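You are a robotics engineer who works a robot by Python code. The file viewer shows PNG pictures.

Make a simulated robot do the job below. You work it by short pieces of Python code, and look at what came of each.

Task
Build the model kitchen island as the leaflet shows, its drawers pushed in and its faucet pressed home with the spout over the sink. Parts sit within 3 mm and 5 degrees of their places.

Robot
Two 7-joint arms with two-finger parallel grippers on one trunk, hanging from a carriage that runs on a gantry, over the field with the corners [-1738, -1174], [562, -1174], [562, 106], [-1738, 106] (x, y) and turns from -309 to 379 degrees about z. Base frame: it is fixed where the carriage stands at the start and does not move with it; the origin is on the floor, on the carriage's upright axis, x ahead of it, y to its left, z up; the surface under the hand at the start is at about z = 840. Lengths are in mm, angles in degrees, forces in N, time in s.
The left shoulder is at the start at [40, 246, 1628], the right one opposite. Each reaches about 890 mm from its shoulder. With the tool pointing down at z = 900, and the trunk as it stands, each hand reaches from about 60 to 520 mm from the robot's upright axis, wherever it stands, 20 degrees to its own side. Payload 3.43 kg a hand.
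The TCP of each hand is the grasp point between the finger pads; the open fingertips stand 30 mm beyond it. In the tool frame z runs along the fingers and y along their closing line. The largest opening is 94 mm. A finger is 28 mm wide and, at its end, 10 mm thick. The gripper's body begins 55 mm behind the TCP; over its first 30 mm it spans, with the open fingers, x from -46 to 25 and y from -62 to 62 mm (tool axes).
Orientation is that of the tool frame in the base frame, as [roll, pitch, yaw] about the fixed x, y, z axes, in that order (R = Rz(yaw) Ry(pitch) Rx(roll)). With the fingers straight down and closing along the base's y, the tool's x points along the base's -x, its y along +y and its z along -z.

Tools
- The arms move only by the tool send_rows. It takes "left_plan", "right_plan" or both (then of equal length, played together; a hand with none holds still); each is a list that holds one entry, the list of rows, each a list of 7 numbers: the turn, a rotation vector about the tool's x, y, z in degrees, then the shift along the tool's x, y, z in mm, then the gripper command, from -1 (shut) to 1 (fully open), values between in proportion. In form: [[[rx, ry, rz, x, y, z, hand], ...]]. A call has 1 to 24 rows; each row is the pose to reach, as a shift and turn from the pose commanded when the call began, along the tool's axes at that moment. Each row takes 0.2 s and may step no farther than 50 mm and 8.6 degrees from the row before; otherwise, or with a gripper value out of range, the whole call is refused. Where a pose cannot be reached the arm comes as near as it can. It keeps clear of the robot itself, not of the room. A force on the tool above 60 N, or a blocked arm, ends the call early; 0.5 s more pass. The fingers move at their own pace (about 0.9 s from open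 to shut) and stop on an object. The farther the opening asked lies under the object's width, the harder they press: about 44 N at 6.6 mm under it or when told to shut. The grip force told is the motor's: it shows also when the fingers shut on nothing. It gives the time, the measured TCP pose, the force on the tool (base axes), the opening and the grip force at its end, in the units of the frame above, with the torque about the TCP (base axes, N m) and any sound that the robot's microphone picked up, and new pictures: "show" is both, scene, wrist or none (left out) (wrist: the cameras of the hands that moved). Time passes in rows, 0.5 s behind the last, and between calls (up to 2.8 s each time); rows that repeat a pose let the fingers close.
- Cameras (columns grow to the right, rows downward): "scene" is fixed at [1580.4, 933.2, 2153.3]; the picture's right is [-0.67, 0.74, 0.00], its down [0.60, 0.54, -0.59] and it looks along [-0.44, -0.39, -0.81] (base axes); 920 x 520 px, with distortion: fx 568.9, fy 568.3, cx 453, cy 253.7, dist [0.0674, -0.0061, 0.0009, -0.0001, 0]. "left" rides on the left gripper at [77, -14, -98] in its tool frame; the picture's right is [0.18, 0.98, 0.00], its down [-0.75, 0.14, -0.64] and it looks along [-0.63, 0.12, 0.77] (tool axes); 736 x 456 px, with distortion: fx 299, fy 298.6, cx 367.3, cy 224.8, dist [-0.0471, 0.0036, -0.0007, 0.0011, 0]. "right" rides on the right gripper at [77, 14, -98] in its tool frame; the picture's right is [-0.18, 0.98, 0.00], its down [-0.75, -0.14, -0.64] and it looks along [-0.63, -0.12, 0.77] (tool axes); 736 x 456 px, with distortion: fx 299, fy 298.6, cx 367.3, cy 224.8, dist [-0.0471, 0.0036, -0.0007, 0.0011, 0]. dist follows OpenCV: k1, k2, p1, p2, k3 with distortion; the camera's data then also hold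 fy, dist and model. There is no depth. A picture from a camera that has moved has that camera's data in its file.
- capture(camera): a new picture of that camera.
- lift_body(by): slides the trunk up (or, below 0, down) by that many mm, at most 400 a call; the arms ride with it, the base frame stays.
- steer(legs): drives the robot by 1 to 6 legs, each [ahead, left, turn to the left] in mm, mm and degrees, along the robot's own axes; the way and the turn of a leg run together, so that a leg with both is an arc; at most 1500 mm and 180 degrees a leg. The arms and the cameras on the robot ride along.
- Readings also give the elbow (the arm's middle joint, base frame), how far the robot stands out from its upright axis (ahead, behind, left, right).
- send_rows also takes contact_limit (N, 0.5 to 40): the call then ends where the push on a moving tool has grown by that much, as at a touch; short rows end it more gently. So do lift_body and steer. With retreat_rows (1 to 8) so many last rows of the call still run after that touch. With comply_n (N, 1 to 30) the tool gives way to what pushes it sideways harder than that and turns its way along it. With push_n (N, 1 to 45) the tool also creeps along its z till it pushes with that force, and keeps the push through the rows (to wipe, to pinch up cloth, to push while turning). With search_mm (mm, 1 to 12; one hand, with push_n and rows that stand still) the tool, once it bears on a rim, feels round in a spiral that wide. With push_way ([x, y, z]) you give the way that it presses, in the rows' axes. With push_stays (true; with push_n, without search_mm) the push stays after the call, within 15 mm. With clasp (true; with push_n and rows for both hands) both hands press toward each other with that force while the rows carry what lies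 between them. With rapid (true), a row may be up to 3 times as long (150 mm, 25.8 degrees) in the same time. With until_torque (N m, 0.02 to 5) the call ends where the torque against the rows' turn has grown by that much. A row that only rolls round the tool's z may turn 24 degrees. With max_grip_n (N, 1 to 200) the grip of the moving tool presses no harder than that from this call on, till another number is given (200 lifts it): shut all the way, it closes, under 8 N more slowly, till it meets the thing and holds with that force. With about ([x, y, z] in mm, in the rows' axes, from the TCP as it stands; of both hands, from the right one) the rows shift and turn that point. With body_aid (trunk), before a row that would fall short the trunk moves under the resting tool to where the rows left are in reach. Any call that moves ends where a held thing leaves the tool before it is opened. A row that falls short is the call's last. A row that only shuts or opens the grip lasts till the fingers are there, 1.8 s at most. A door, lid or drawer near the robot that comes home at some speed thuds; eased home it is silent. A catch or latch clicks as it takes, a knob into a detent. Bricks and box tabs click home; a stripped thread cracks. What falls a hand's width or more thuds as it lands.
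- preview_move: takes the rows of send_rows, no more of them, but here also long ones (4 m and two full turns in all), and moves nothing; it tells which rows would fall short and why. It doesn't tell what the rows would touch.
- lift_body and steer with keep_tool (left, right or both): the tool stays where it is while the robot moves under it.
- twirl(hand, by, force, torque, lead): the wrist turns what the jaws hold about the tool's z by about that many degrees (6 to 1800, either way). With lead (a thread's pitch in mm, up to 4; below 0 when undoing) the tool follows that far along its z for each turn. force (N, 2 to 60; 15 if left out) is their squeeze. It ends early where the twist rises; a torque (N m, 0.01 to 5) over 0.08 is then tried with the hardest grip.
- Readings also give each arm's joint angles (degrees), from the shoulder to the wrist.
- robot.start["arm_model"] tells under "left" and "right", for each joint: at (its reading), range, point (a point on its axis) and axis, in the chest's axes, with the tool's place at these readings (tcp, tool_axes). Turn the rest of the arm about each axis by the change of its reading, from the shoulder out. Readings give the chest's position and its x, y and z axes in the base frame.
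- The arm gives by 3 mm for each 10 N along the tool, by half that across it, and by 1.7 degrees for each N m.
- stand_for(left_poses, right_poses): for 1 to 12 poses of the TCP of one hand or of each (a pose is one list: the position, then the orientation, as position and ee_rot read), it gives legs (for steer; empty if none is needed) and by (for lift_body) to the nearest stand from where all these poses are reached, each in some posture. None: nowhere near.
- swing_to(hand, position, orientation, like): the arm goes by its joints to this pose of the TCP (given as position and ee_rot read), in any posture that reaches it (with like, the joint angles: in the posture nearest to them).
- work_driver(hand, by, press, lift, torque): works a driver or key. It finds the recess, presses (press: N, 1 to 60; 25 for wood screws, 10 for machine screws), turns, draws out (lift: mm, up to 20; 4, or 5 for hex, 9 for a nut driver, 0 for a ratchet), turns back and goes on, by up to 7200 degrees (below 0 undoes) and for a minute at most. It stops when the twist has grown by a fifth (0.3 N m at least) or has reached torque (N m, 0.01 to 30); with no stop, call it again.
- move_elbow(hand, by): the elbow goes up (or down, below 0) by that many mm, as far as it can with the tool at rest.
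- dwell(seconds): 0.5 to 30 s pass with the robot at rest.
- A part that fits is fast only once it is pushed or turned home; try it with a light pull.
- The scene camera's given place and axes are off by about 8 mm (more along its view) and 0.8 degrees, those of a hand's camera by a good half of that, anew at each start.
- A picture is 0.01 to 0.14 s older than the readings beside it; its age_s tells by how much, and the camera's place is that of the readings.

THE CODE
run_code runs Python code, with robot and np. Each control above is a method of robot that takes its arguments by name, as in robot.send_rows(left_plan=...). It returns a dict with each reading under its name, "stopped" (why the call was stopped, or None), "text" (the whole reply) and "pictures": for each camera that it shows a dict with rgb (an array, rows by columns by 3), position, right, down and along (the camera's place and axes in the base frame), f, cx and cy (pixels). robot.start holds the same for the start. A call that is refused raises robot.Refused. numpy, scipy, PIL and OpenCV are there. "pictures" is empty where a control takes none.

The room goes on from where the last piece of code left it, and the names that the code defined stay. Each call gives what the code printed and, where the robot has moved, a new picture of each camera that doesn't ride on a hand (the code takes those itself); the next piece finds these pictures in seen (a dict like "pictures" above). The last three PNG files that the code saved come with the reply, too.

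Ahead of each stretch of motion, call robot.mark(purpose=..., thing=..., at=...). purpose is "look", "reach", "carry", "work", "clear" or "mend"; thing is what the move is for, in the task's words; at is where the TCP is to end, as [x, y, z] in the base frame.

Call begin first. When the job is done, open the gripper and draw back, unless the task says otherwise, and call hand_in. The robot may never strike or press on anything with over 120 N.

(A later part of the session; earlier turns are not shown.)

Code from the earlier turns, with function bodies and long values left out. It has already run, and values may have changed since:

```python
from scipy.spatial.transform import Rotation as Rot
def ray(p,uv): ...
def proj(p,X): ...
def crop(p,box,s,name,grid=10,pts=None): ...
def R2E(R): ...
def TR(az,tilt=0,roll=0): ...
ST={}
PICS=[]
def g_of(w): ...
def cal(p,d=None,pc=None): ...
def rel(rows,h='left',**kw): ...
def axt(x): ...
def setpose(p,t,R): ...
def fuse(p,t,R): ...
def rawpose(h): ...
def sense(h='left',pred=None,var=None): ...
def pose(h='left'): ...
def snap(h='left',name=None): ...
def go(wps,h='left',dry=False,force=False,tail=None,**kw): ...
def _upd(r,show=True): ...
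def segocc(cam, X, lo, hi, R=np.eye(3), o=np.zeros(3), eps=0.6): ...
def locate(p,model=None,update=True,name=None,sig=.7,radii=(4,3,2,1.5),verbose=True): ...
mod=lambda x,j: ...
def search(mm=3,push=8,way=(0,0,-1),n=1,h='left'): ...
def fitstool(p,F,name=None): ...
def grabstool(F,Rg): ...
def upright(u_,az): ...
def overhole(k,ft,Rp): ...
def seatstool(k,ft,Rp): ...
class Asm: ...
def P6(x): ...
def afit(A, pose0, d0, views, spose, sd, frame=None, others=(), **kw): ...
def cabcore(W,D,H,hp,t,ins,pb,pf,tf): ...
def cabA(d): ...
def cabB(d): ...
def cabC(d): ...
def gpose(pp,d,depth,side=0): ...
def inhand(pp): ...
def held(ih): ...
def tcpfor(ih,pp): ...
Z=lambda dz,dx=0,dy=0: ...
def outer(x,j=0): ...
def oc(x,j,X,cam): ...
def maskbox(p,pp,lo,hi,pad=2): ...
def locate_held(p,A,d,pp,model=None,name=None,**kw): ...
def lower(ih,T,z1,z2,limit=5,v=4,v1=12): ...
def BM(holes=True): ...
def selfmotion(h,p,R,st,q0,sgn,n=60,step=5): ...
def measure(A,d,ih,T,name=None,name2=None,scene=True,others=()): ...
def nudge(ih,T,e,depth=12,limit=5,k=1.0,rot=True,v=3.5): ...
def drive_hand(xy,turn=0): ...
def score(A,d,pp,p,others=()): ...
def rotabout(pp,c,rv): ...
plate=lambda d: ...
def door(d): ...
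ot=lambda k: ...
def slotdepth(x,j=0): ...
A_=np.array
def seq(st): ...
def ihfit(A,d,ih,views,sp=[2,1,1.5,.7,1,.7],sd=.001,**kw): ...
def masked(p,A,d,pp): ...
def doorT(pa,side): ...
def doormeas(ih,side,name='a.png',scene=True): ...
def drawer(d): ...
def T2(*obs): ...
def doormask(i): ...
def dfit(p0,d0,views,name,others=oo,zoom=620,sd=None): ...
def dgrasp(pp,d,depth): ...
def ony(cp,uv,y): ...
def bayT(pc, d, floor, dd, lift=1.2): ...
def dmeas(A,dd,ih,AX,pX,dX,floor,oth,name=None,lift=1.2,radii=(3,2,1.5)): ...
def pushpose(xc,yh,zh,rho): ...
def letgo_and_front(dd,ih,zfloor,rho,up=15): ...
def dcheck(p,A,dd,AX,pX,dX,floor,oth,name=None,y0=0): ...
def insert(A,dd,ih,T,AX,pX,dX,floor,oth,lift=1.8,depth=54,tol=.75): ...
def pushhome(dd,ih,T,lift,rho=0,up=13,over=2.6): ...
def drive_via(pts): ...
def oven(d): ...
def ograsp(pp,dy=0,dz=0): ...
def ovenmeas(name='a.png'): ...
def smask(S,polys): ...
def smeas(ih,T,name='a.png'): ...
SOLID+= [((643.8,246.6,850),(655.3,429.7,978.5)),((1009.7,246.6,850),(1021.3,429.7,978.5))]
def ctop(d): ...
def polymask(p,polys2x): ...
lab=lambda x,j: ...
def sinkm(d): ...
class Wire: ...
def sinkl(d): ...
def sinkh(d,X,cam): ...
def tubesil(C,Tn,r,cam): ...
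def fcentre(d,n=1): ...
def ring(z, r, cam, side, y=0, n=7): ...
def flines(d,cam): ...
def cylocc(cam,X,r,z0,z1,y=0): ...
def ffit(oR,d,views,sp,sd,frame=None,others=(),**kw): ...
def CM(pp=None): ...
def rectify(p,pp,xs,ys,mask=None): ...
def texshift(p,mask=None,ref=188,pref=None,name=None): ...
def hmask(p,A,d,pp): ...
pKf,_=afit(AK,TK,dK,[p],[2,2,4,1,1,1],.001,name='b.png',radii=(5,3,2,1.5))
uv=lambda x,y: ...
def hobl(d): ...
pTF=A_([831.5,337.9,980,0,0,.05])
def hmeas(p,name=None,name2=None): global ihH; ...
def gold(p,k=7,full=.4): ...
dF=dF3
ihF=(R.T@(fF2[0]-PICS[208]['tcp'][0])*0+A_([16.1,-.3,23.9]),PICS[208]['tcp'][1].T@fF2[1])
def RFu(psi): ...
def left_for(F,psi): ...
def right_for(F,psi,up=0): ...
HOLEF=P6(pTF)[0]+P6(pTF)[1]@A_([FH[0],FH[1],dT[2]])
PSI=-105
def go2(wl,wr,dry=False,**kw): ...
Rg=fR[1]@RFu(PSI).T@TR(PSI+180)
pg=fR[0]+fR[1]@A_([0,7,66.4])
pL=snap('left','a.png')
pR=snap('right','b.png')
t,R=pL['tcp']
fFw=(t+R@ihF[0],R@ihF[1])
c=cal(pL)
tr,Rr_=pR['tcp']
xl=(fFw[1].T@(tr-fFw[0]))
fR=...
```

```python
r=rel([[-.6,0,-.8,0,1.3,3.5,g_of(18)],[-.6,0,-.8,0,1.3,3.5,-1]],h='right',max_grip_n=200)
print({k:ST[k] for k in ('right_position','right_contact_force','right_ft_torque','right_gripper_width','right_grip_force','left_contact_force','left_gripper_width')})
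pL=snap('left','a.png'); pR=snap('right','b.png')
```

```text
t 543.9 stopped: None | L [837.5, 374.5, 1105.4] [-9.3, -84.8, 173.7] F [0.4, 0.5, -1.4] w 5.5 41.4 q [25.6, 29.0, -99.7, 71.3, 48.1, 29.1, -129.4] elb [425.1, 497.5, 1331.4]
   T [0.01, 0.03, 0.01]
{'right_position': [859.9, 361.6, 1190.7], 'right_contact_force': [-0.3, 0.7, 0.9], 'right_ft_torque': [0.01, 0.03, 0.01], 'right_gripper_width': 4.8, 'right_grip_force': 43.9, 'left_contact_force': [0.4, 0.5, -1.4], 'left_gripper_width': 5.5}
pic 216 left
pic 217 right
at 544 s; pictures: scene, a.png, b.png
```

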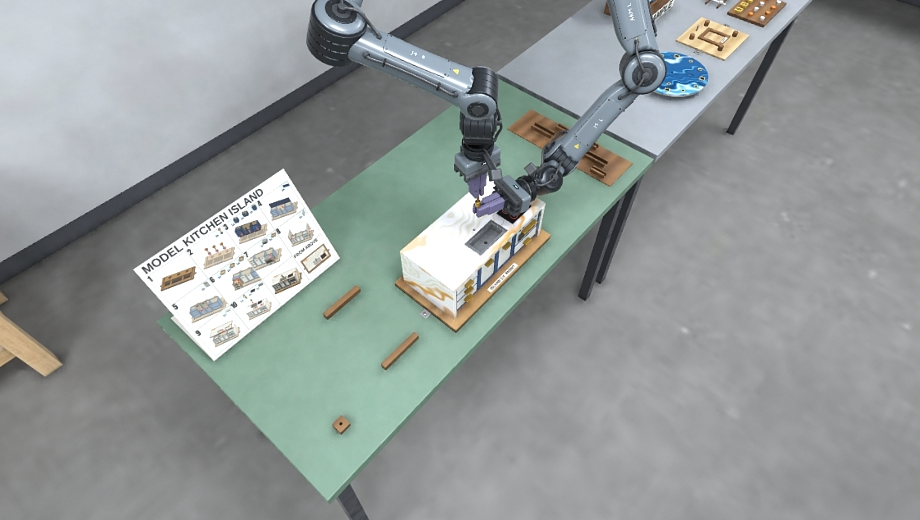

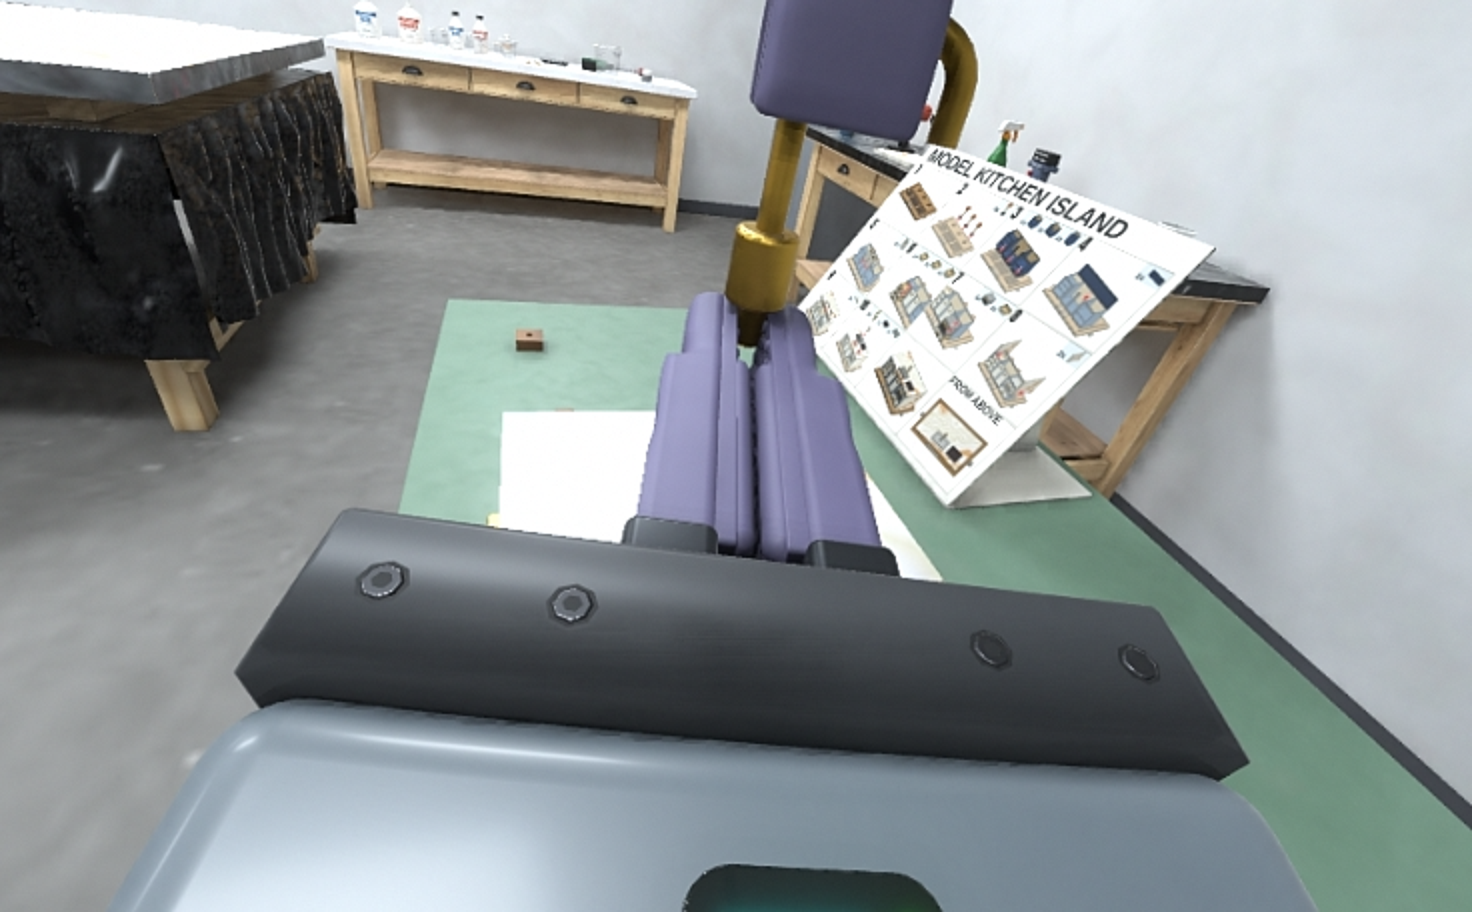

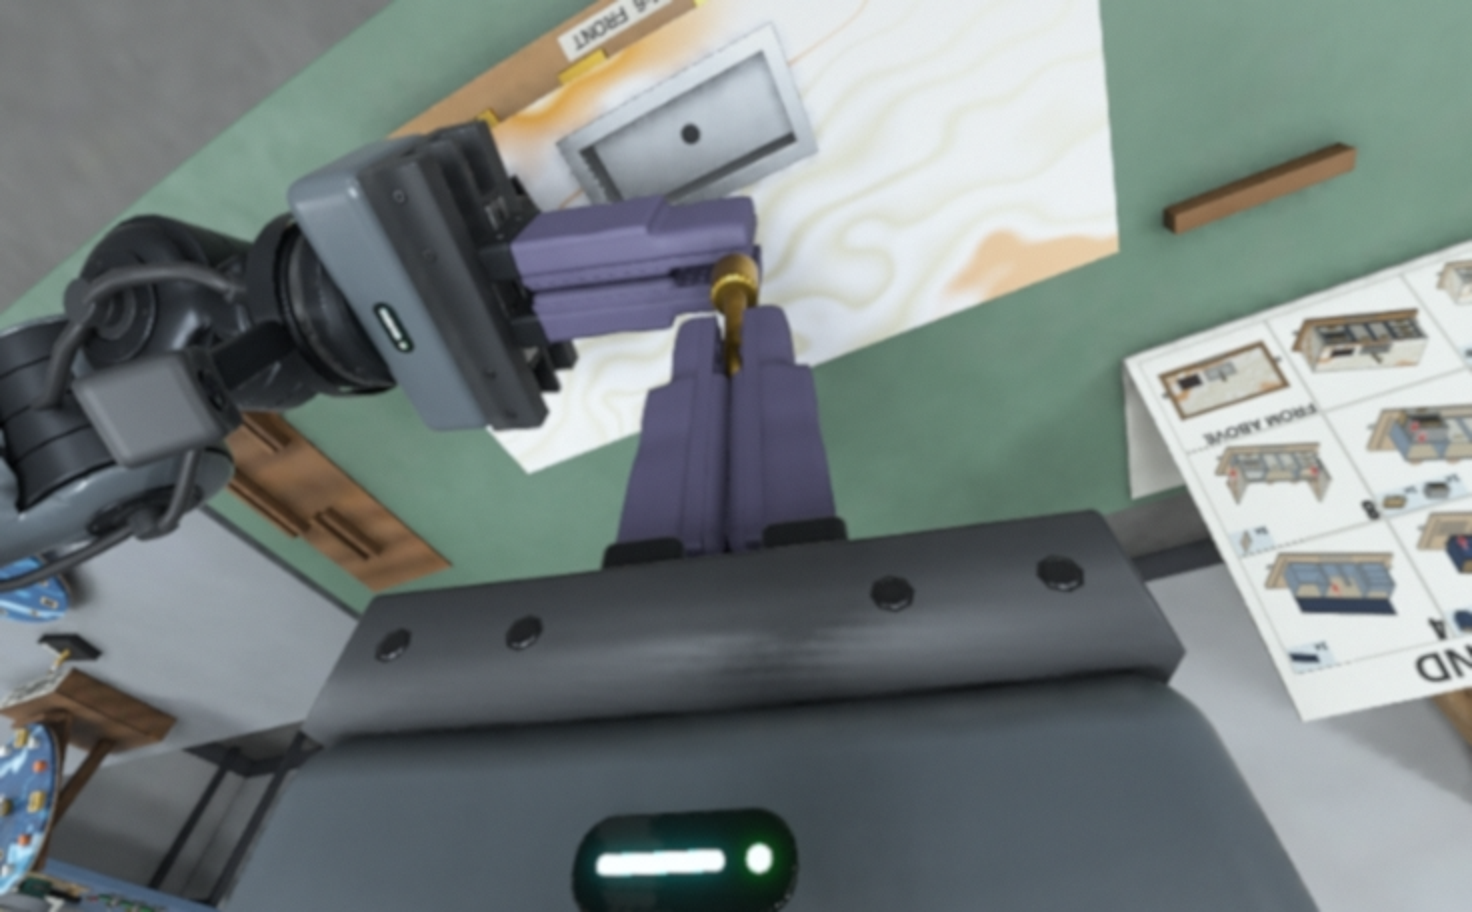

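```python
robot.mark(purpose='clear',thing='faucet',at=[693,414,1100])
rel([[0,0,0,0,0,0,g_of(11.5)]],h='left',max_grip_n=200)
pL=snap('left','a.png'); pR=snap('right')
t,R=pL['tcp']; fFw=(t+R@ihF[0],R@ihF[1]); c=cal(pL); tr,Rr_=pR['tcp']
q=gold(pL,k=7,full=.55); q['mask']=polymask(pL,[[(740,0),(960,0),(925,150),(745,120)],[(790,120),(930,120),(1000,160),(820,330),(800,230)]])
fL,_=ffit(fFw,dF,[q],[.01,.01,1,1,.01,.01],[.3,.3,.3,.3,.3,.001,.001,.001,.001,.001],radii=(3,2,1.5),name='b.png',zoom=700)
print(fL[0]-fFw[0]); print('TCP in faucet frame',fL[1].T@(tr-fL[0]),np.degrees(Rot.from_matrix((fL[1]@RFu(PSI).T@TR(PSI+180)).T@Rr_).as_rotvec()))
for u,xx in (([765,113],12),([908,141],12),([751,95],4),([952,5],13)):
    d=fL[1].T@ray(c,[A_(u)/2-.25])[0]; o=fL[1].T@(c['position']-fL[0]); print((o+d*(xx-o[0])/d[0]).round(1))
```

```text
t 544.7 stopped: None | L [837.6, 374.6, 1105.5] [-9.4, -84.8, 173.8] F [0.1, -0.1, 0.2] w 11.4 0.1 q [25.6, 29.0, -99.7, 71.3, 48.2, 29.1, -129.4] elb [425.1, 497.5, 1331.4]
    left_mean force : [0.35, -0.47, -0.47]
   T [-0.02, 0.0, -0.02]
pic 218 left
pic 219 right
Traceback (most recent call last):
  File "code240", line 6, in <module>
    fL,_=ffit(fFw,dF,[q],[.01,.01,1,1,.01,.01],[.3,.3,.3,.3,.3,.001,.001,.001,.001,.001],radii=(3,2,1.5),name='b.png',zoom=700)
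         ~~~~^^^^^^^^^^^^^^^^^^^^^^^^^^^^^^^^^^^^^^^^^^^^^^^^^^^^^^^^^^^^^^^^^^^^^^^^^^^^^^^^^^^^^^^^^^^^^^^^^^^^^^^^^^^^^^^^^^
  File "code192", line 40, in ffit
    x=efit(mod,np.r_[np.zeros(6),d],views,np.r_[sp,np.broadcast_to(sd,len(d))],occl=oc,**kw)
  File "code34", line 42, in efit
    x0=np.array(x0,float); nx=len(x0); x=np.r_[x0,np.zeros(3*len(views))]; cams=[cal(p) for p in views]; masks=[gmask(p)|p.get('mask',0) for p in views]
                                                                                                                ~~~~~~~~^~~~~~~~~~~~~~~~
TypeError: unsupported operand type(s) for |: 'int' and 'dict'
at 545 s; pictures: scene, a.png
```

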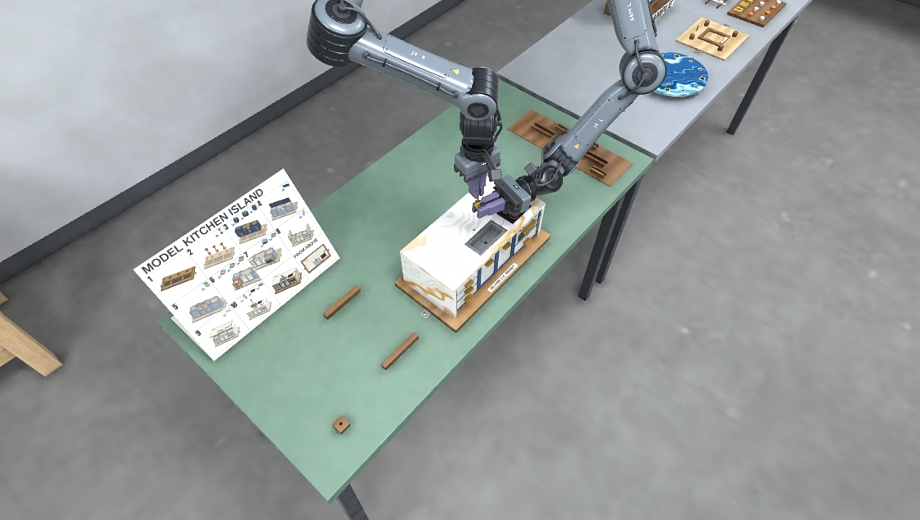

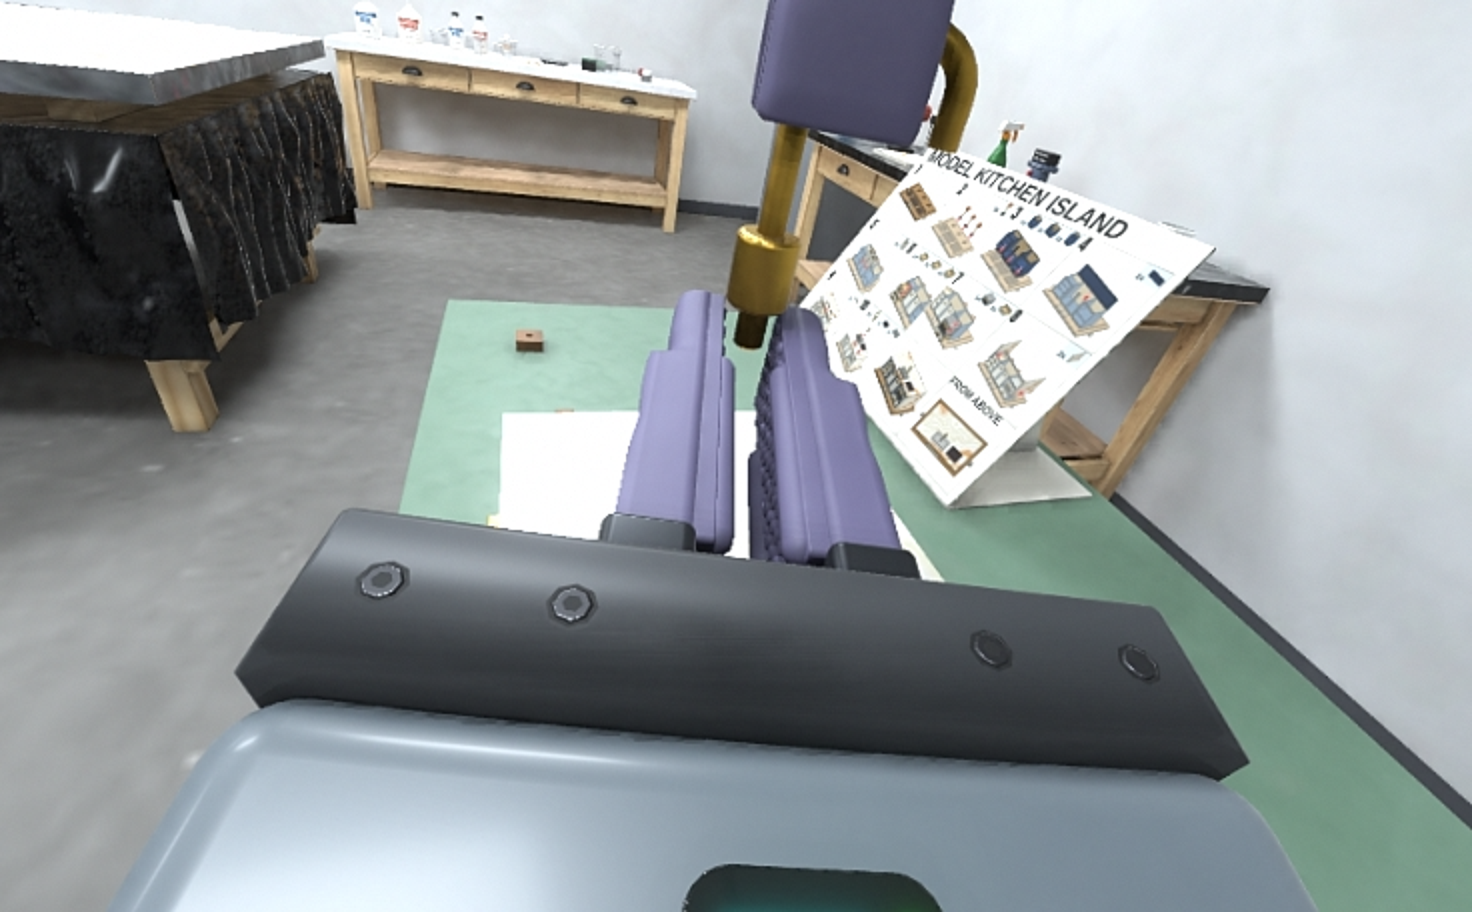

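```python
pL=PICS[216]; pR=PICS[217]; t,R=pL['tcp']; fFw=(t+R@ihF[0],R@ihF[1]); c=cal(pL); tr,Rr_=pR['tcp']
print('TCP in faucet frame',fFw[1].T@(tr-fFw[0]),np.degrees(Rot.from_matrix((fFw[1]@RFu(PSI).T@TR(PSI+180)).T@Rr_).as_rotvec()).round(2).tolist())
for u,xx in (([775,116],11),([900,140],11),([751,90],4),([765,2],4),([951,5],12),([924,115],12)):
    d=fFw[1].T@ray(c,[A_(u)/2-.25])[0]; o=fFw[1].T@(c['position']-fFw[0]); print((o+d*(xx-o[0])/d[0]).round(1))
pR=PICS[219]; tr,Rr_=pR['tcp']
ihR=(A_([7.4,0,66.5]),np.diag([1.,1,1])); ihR=(ihR[0],TR(PSI+180).T@RFu(PSI)); print(ihR[1].round(1))
X=np.concatenate([l@(Rr_@ihR[1]).T+tr+Rr_@ihR[0] for l in flines(dF,(Rr_@ihR[1]).T@(cal(pR)['position']-tr-Rr_@ihR[0]))])
crop(pR,(330,110,410,200),12,'a.png',pts=proj(cal(pR),X))
```

```text
TCP in faucet frame [-1.6  7.7 66.3] [0.27, -0.04, -1.03]
[11.  -3.9 37.6]
[11.  18.5 37.6]
[ 4.  -8.3 40.4]
[ 4.  -8.4 53.6]
[12.  20.1 58. ]
[12.  21.1 42.2]
[[ 0. -1.  0.]
 [-1. -0.  0.]
 [-0. -0. -1.]]
at 545 s; pictures: a.png
```

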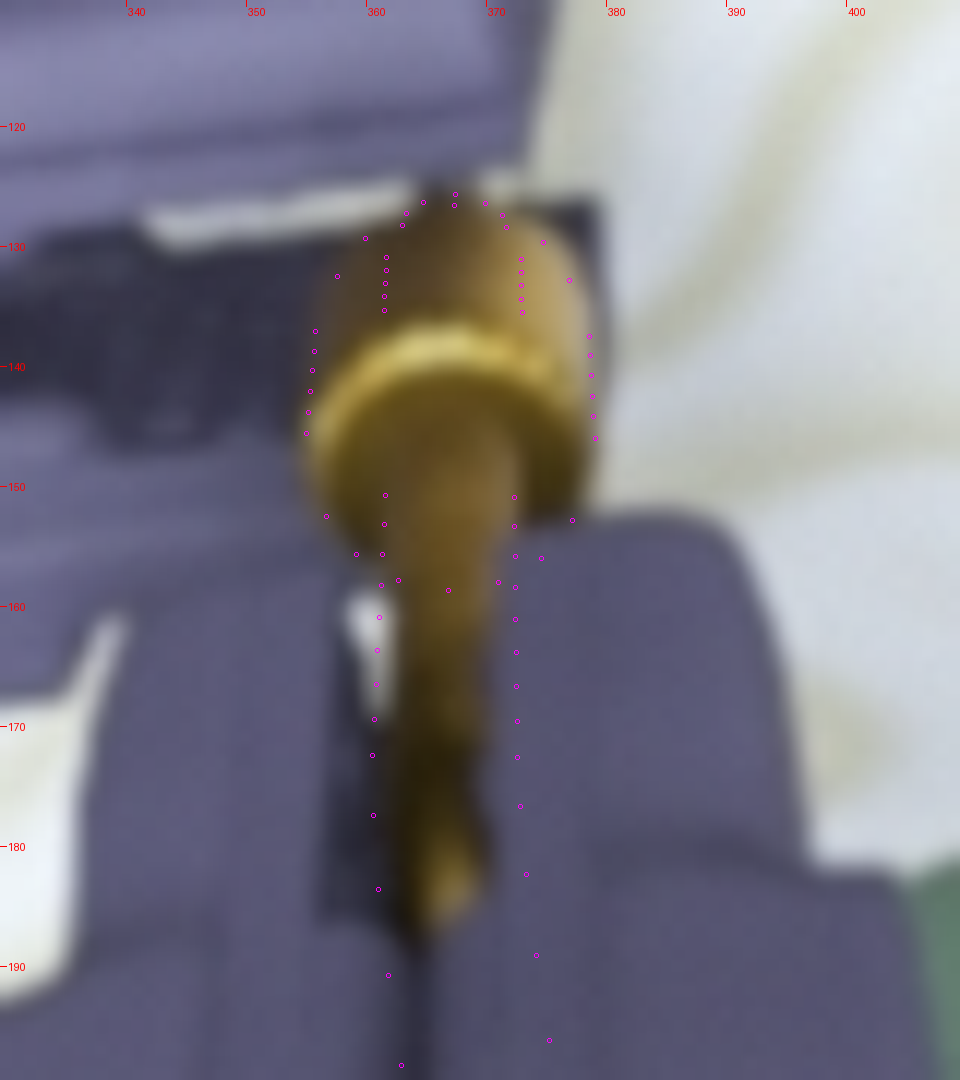

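```python
def rtcp(dz=0,dx=0,dy=0):
    Rt=RFu(90)@ihR[1].T; return HOLEF+[dx,dy,dz]-Rt@ihR[0],Rt
pb,Rb=rtcp(16); print(pb,R2E(Rb))
t,R=pose('left'); tr,Rr_=pose('right')
plb=t+R@A_([0,0,-150]); plb[2]=t[2]-5; print(plb)
wl=[dict(p=t+R@A_([0,0,-14]),g=g_of(24),n=1.2),dict(p=plb,g=1,v=34)]
wr=[dict(p=tr,R=Rr_,n=1),dict(p=pb+[0,0,8],R=Rb,w=8.3),dict(p=pb,v=10)]
P=go2(wl,wr,dry=True)
for (a,Ra,_),(b,Rb_,_) in list(zip(P['left'],P['right']))[:8]: print((Ra.T@(b+Rb_@(ihR[0]+[0,0,10])-a)).round(1),end=' ')
```

```text
[ 841.3  351.2 1074.2] [180.   0. -90.]
[ 693.9  415.3 1101. ]
rows 24 every row is in reach
[ 6.   1.2 28.2] [ 4.2  1.4 41.5] [-2.1  2.1 69.9] [ -9.2   3.  102. ] [-16.7   4.1 135.7] [-23.6   5.3 163.4] [-29.6   6.6 172.8] [-34.7   8.  172.4]
at 545 s; pictures: scene
```

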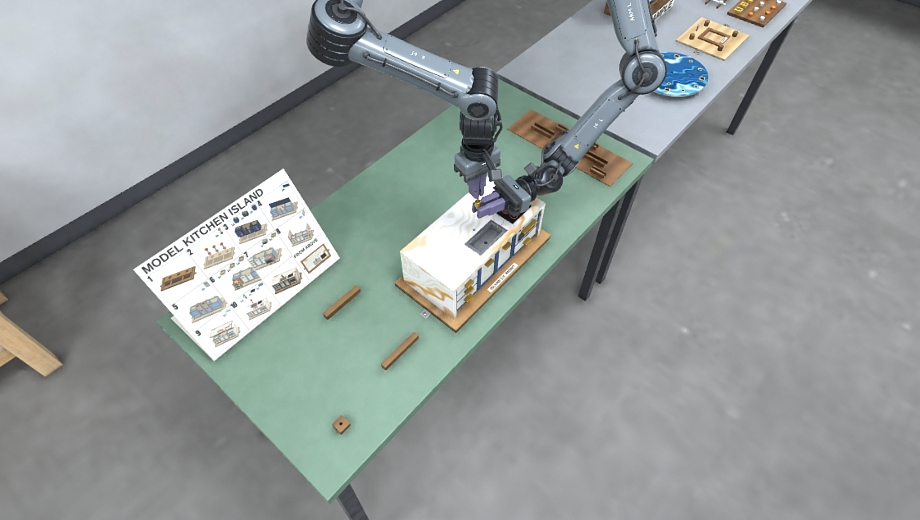

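```python
robot.mark(purpose='carry',thing='faucet',at=rtcp(0)[0].tolist())
pb,Rb=rtcp(17); wr=[dict(p=tr,R=Rr_,n=1),dict(p=pb+[0,0,8],R=Rb,w=8.3),dict(p=pb,v=10)]
go2(wl,wr)
pL=snap('left','a.png'); pR=snap('right','b.png'); print(ST['right_contact_force'],ST['right_gripper_width'])
```

```text
rows 24 every row is in reach
t 549.9 stopped: None | L [693.2, 416.4, 1098.6] [-10.2, -84.8, 174.5] F [-0.4, 0.5, 0.5] w 93.8 0.1 q [18.1, 43.5, -101.6, 76.0, 58.8, 39.3, -125.9] elb [338.0, 518.9, 1359.6]
   left [ 693.4  416.6 1098.6] err [-0.5  1.3 -2.4] [  18.1   43.5 -101.6   76.    58.8   39.3 -125.9]
   right [ 841.   352.7 1075.2] err [-0.4  1.5  0. ] [ 56.2   9.1 -94.7  77.7 -71.9 -30.1 107. ]
pic 220 left
pic 221 right
[-0.2, -0.3, -0.1] 4.8
at 550 s; pictures: scene, a.png, b.png
```

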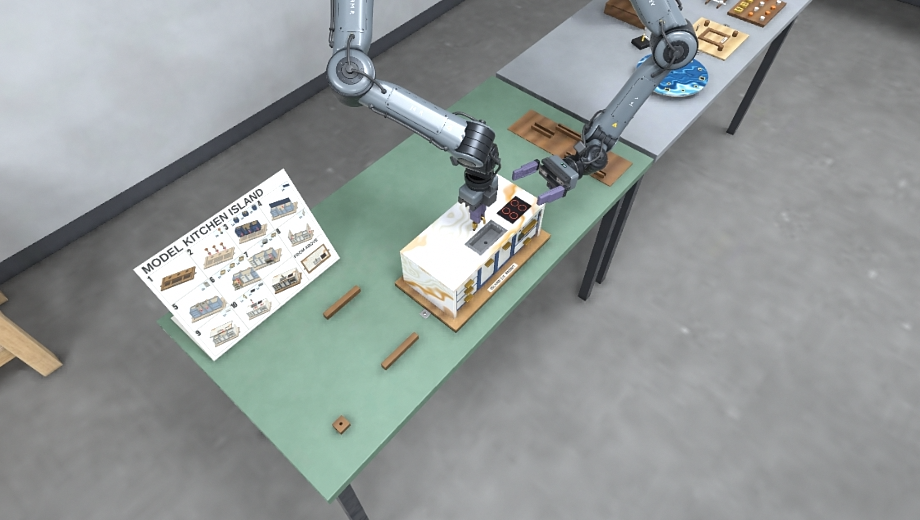

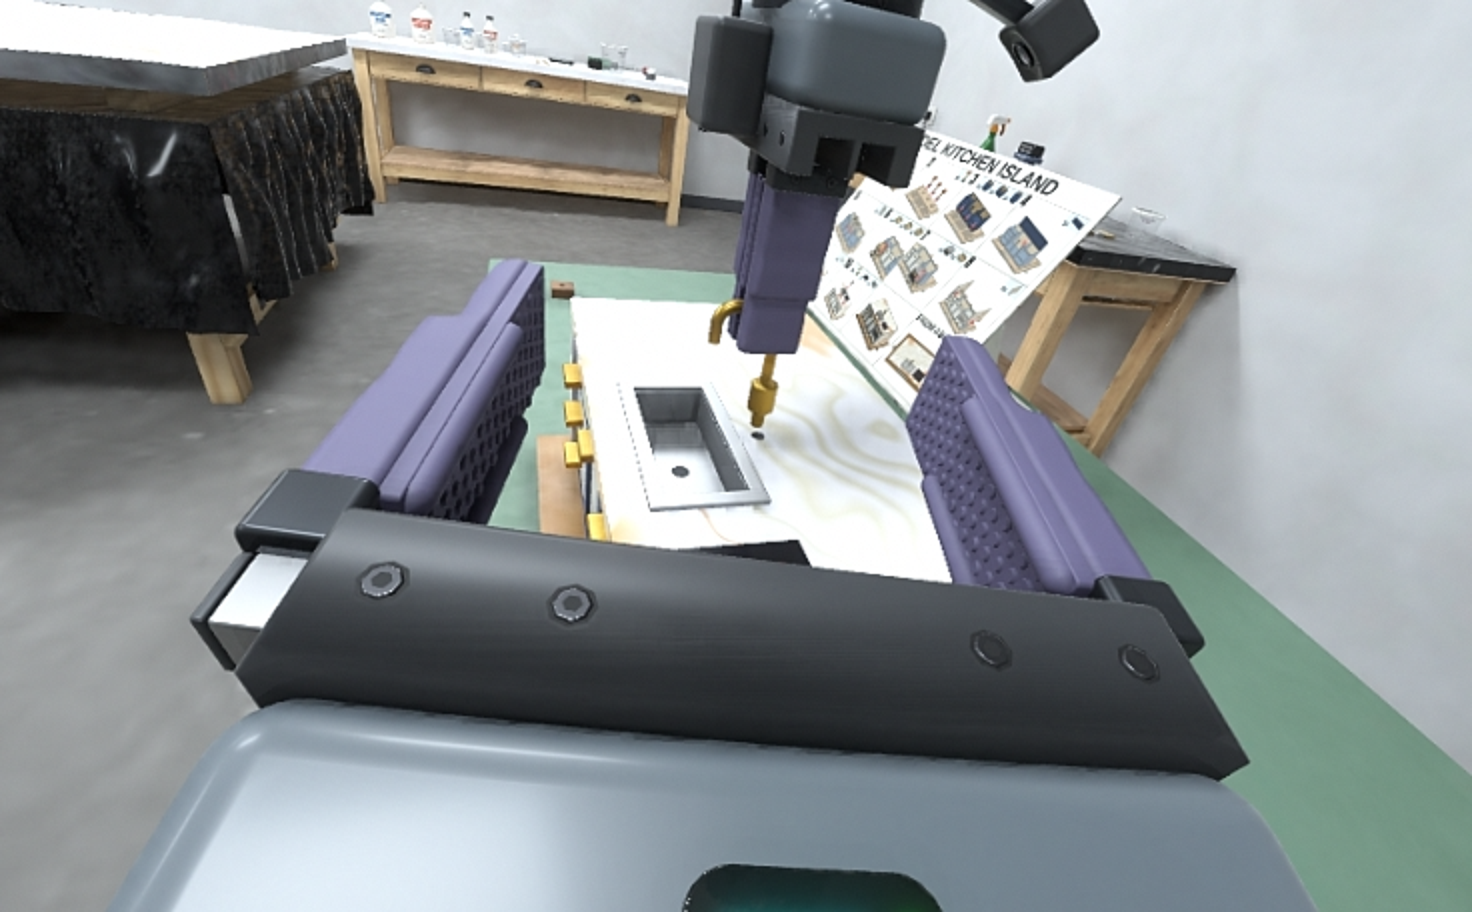

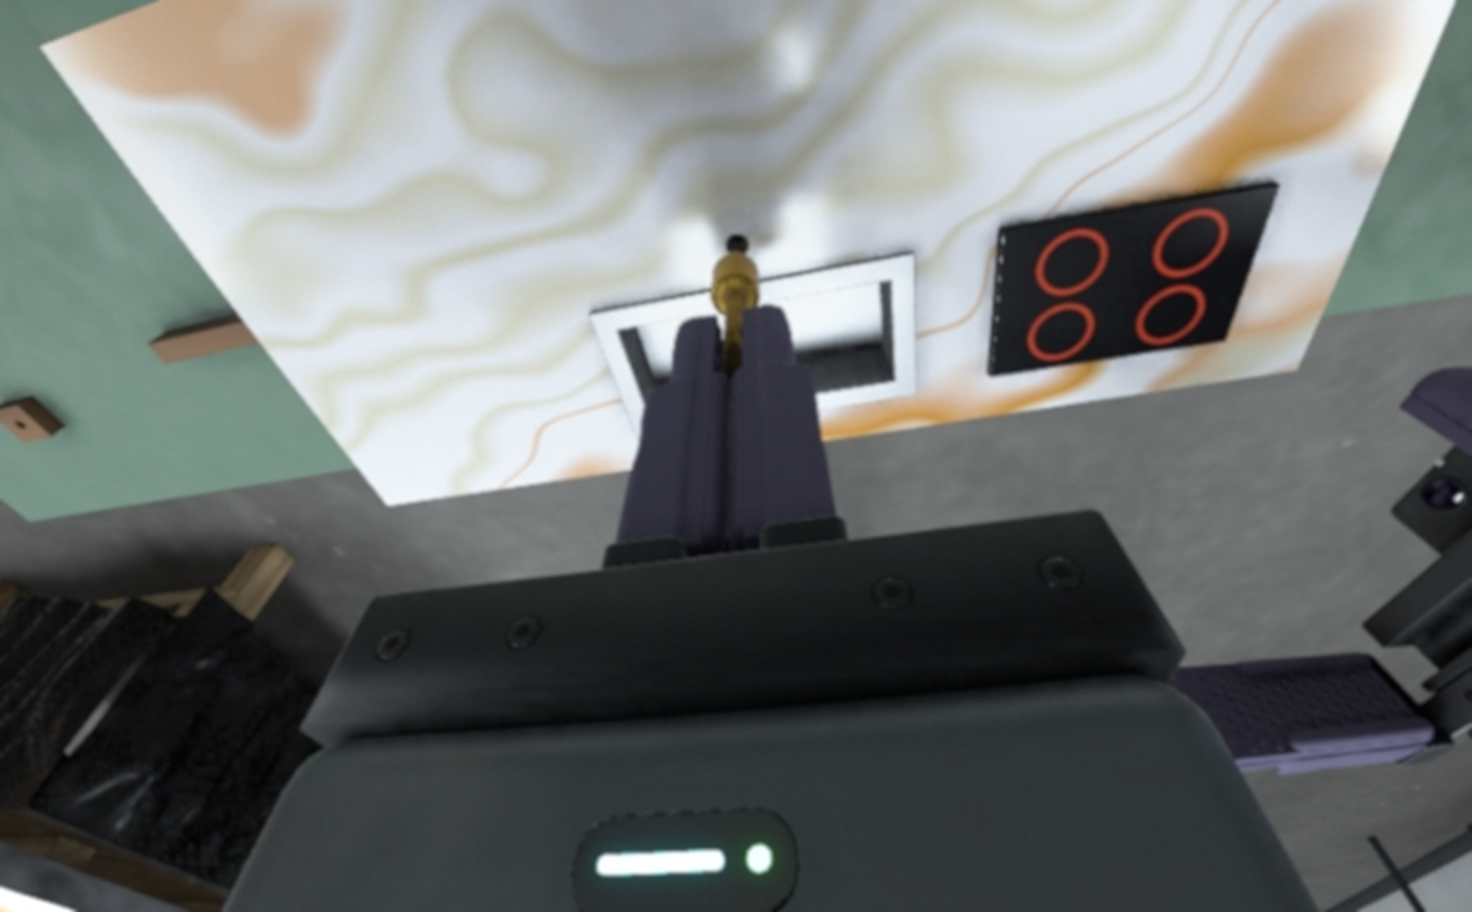

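```python
def CM2():
    o,Rc=P6(pTF); L=CM(); ok,Rk=P6(pKf-A_([.3,0,0,0,0,0])); return L[:4]+[L[-1]]*3
def fmeas(pL,pR,names=(None,None,None)):
    tr,Rr_=pR['tcp']; hand=[(tr+[-16,-16,-31],tr+[16,16,60]),(tr+[-65,-30,55],tr+[65,48,200])]
    keep=list(SOLID); SOLID[:]=hand
    try:
        for p,nm in ((pL,names[0]),(pR,names[1])):
            locate(p,CM2(),sig=1.2,name=nm,radii=(3,2,1.5),update=(p['cam']=='right'))
    finally: SOLID[:]=keep
    tr,Rr_=pR['tcp']; f0=(tr+Rr_@ihR[0],Rr_@ihR[1]); print('kin+loc',(f0[0]-HOLEF).round(2).tolist())
    f,_=ffit(f0,dF,[gold(pL,k=5,full=.55),gold(pR,k=5,full=.55)],[1.5,1.5,1.5,.4,.4,.4],[.3,.001,.3,.001,.3,.001,.001,.001,.001,.001],others=hand[:1],radii=(3,2,1.5),name=names[2],zoom=750)
    tip=f[0]+f[1]@A_([0,0,-10]); print('shoulder-hole',(f[0]-HOLEF).round(2).tolist(),'tip',(tip-HOLEF).round(2).tolist(),'rot',np.degrees(Rot.from_matrix(f[1]).as_rotvec()).round(2).tolist()); return f,tip-HOLEF
f,e=fmeas(pL,pR,('a.png','b.png','c.png'))
```

```text
fit [-0.26, -0.35, 0.53, -0.01, 0.01, 0.02]
sd  [0.42, 0.25, 0.38, 0.06, 0.05, 0.06]
views [(112, 0.2, [-0.0, -0.0, 0.0])]
fit [-1.19, -0.11, -1.39, -0.01, 0.11, 0.1]
sd  [0.13, 0.12, 0.06, 0.05, 0.03, 0.06]
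views [(122, 0.18, [-0.0, -0.0, -0.0])]
kin+loc [0.79, 1.5, 18.41]
fit [0.05, 0.44, -1.69, -0.6, 0.39, -0.12, 3.08, 9.92, 6.16, 15.65, 2.54, 55.5, 29.77, 13.28, 9.39, 37.86]
sd  [0.11, 0.11, 0.17, 0.27, 0.45, 0.4, 0.18, 0.0, 0.08, 0.0, 0.11, 0.0, 0.0, 0.0, 0.0, 0.0]
views [(62, 0.14, [0.0, 0.0, 0.0]), (24, 0.28, [-0.0, -0.0, -0.0])]
shoulder-hole [0.84, 1.94, 16.72] tip [0.77, 1.82, 6.72] rot [-0.69, 0.41, -0.32]
at 550 s; pictures: a.png, b.png, c.png
```

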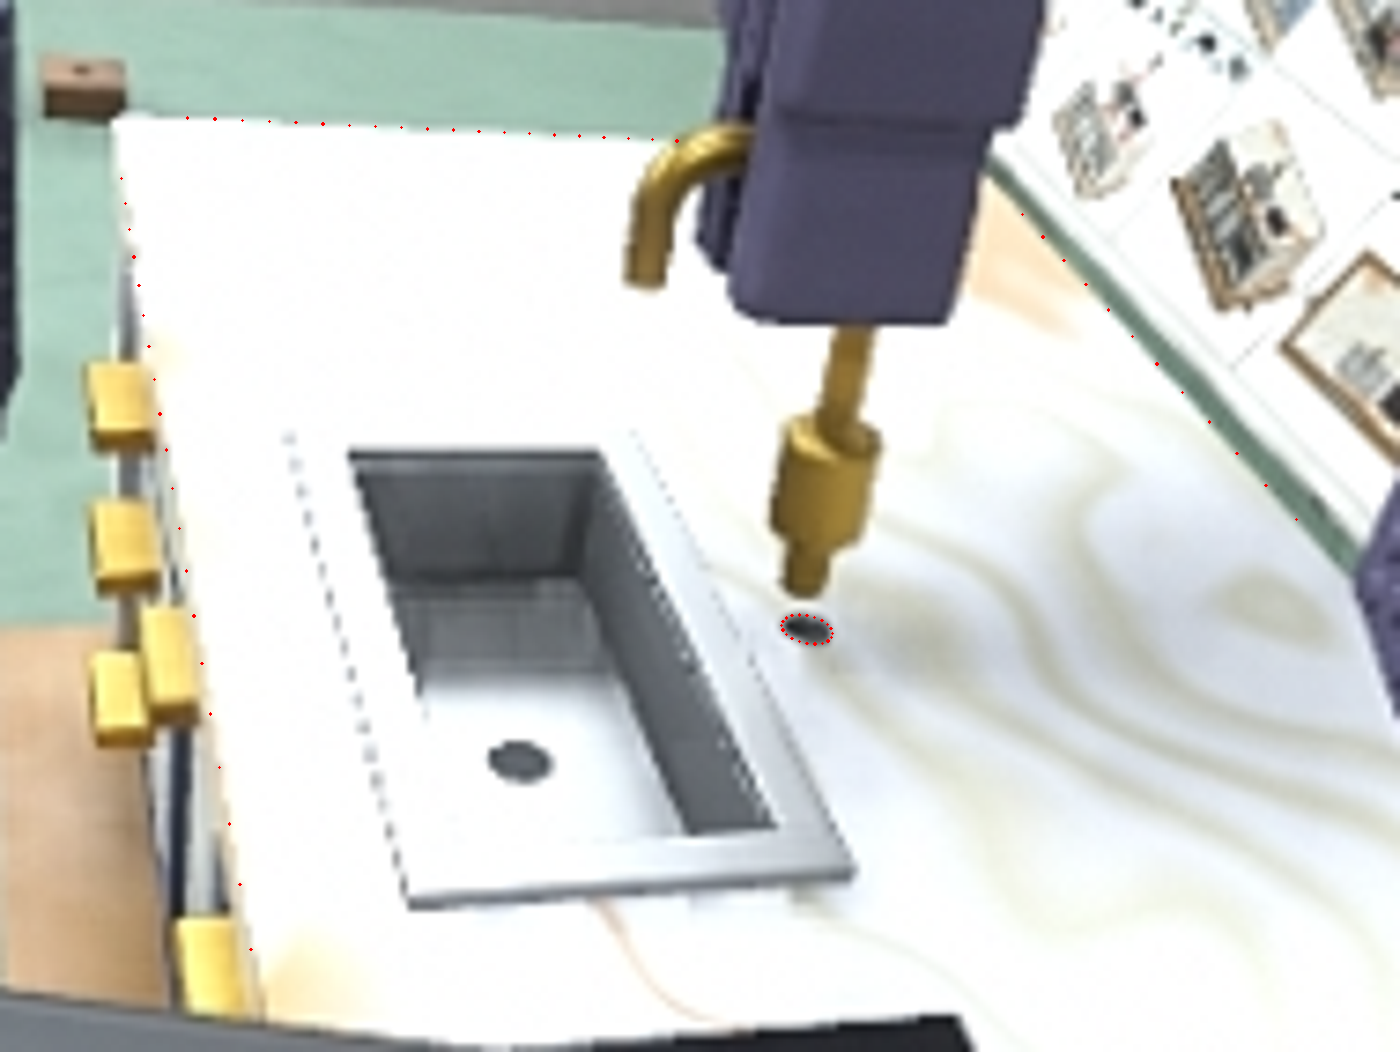

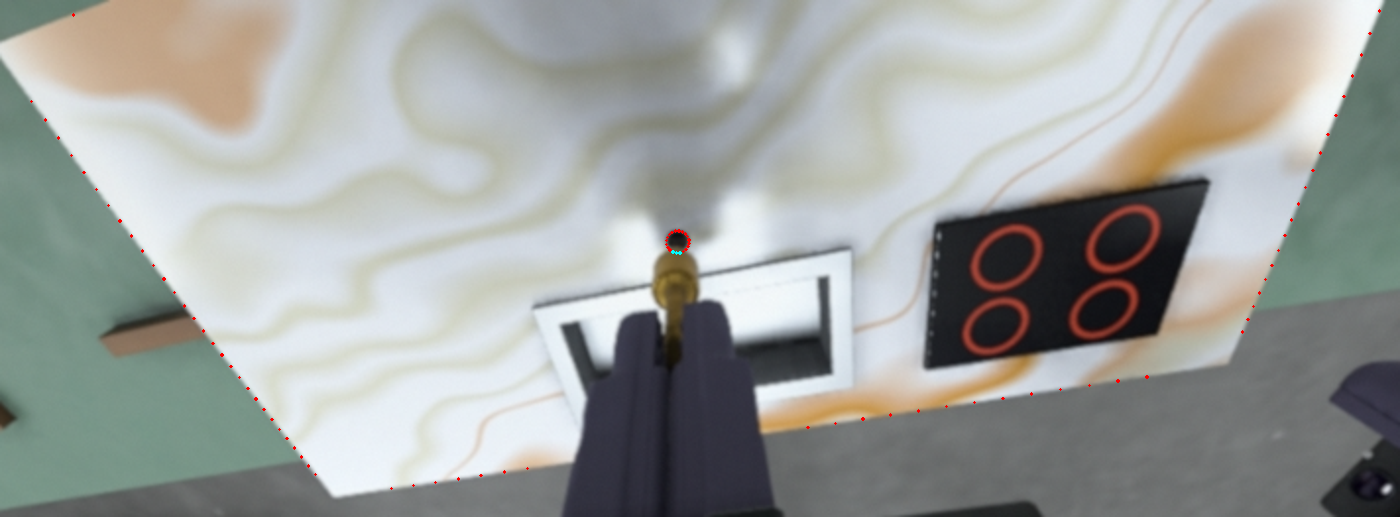

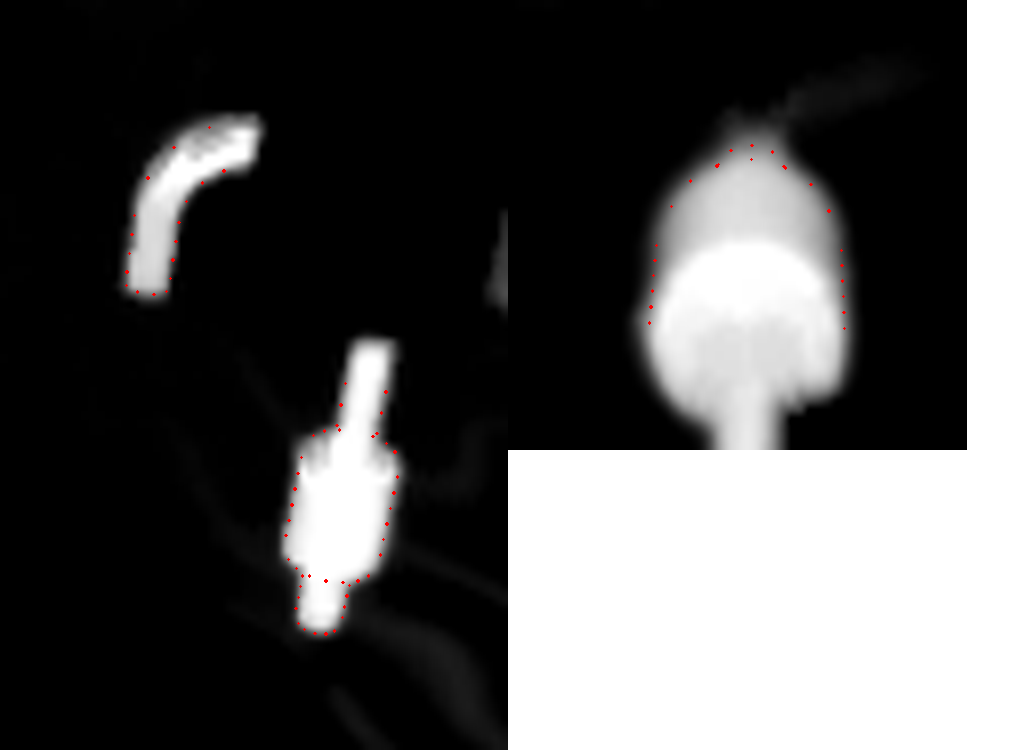

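```python
robot.mark(purpose='work',thing='faucet',at=rtcp(0)[0].tolist())
def rnudge(e,down,limit=3,rot=(0,0,0),v=2.5):
    tr,Rr_=pose('right'); tip=tr+Rr_@(ihR[0]+[0,0,10]); R2=Rot.from_rotvec(np.radians(rot)).as_matrix()@Rr_
    p1=tip-[e[0],e[1],0]-R2@(ihR[0]+[0,0,10])
    r=go([dict(p=p1,R=R2,n=2),dict(p=p1-[0,0,down],v=v,sm=1)],h='right',contact_limit=limit)
    print('   R',pose('right')[0],'F',ST['right_contact_force'],'w',ST['right_gripper_width'],[l for l in r['text'].split('\n') if 'sound' in l or 'heard' in l or 'click' in l]); return r
r=rnudge([.8,1.7],15,rot=(.4,-.2,.2))
pL=snap('left'); pR=snap('right'); f,e=fmeas(pL,pR,(None,None,'c.png')); crop(pL,(330,140,430,240),10,'a.png'); crop(pR,(320,90,420,190),9,'b.png')
```

```text
t 552.0 stopped: None | L [693.3, 416.4, 1098.7] [-10.2, -84.8, 174.5] F [0.1, -0.7, 0.2] w 93.8 0.0 q [18.1, 43.5, -101.6, 76.0, 58.8, 39.3, -125.9] elb [338.0, 518.9, 1359.6]
   est [ 840.7  350.4 1061.2] err [-0.4 -0.2 -0.4] [-0.  -0.1  0.3] T [0.0, 0.01, -0.02]
   R [ 840.7  350.4 1061.2] F [0.6, 0.6, 1.5] w 4.8 []
pic 222 left
pic 223 right
fit [-1.28, 0.23, 0.76, -0.01, -0.03, 0.02]
sd  [0.54, 0.29, 0.45, 0.06, 0.06, 0.06]
views [(82, 0.2, [-0.0, 0.0, 0.0])]
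fit [-1.31, 0.71, -0.25, -0.17, -0.23, -0.17]
sd  [0.22, 0.23, 0.06, 0.09, 0.05, 0.05]
views [(92, 0.13, [-0.0, 0.0, -0.0])]
kin+loc [0.83, -1.03, 3.24]
fit [0.06, 0.49, -2.16, -0.65, 0.29, -0.02, 3.38, 9.92, 6.19, 15.65, 2.61, 55.5, 29.77, 13.28, 9.39, 37.86]
sd  [0.1, 0.13, 0.18, 0.3, 0.39, 0.37, 0.21, 0.0, 0.08, 0.0, 0.11, 0.0, 0.0, 0.0, 0.0, 0.0]
views [(56, 0.16, [0.0, 0.0, 0.0]), (26, 0.28, [0.0, -0.0, -0.0])]
shoulder-hole [0.89, -0.55, 1.08] tip [0.85, -0.58, -8.92] rot [-0.22, 0.24, 0.5]
at 552 s; pictures: scene, c.png, a.png, b.png
```

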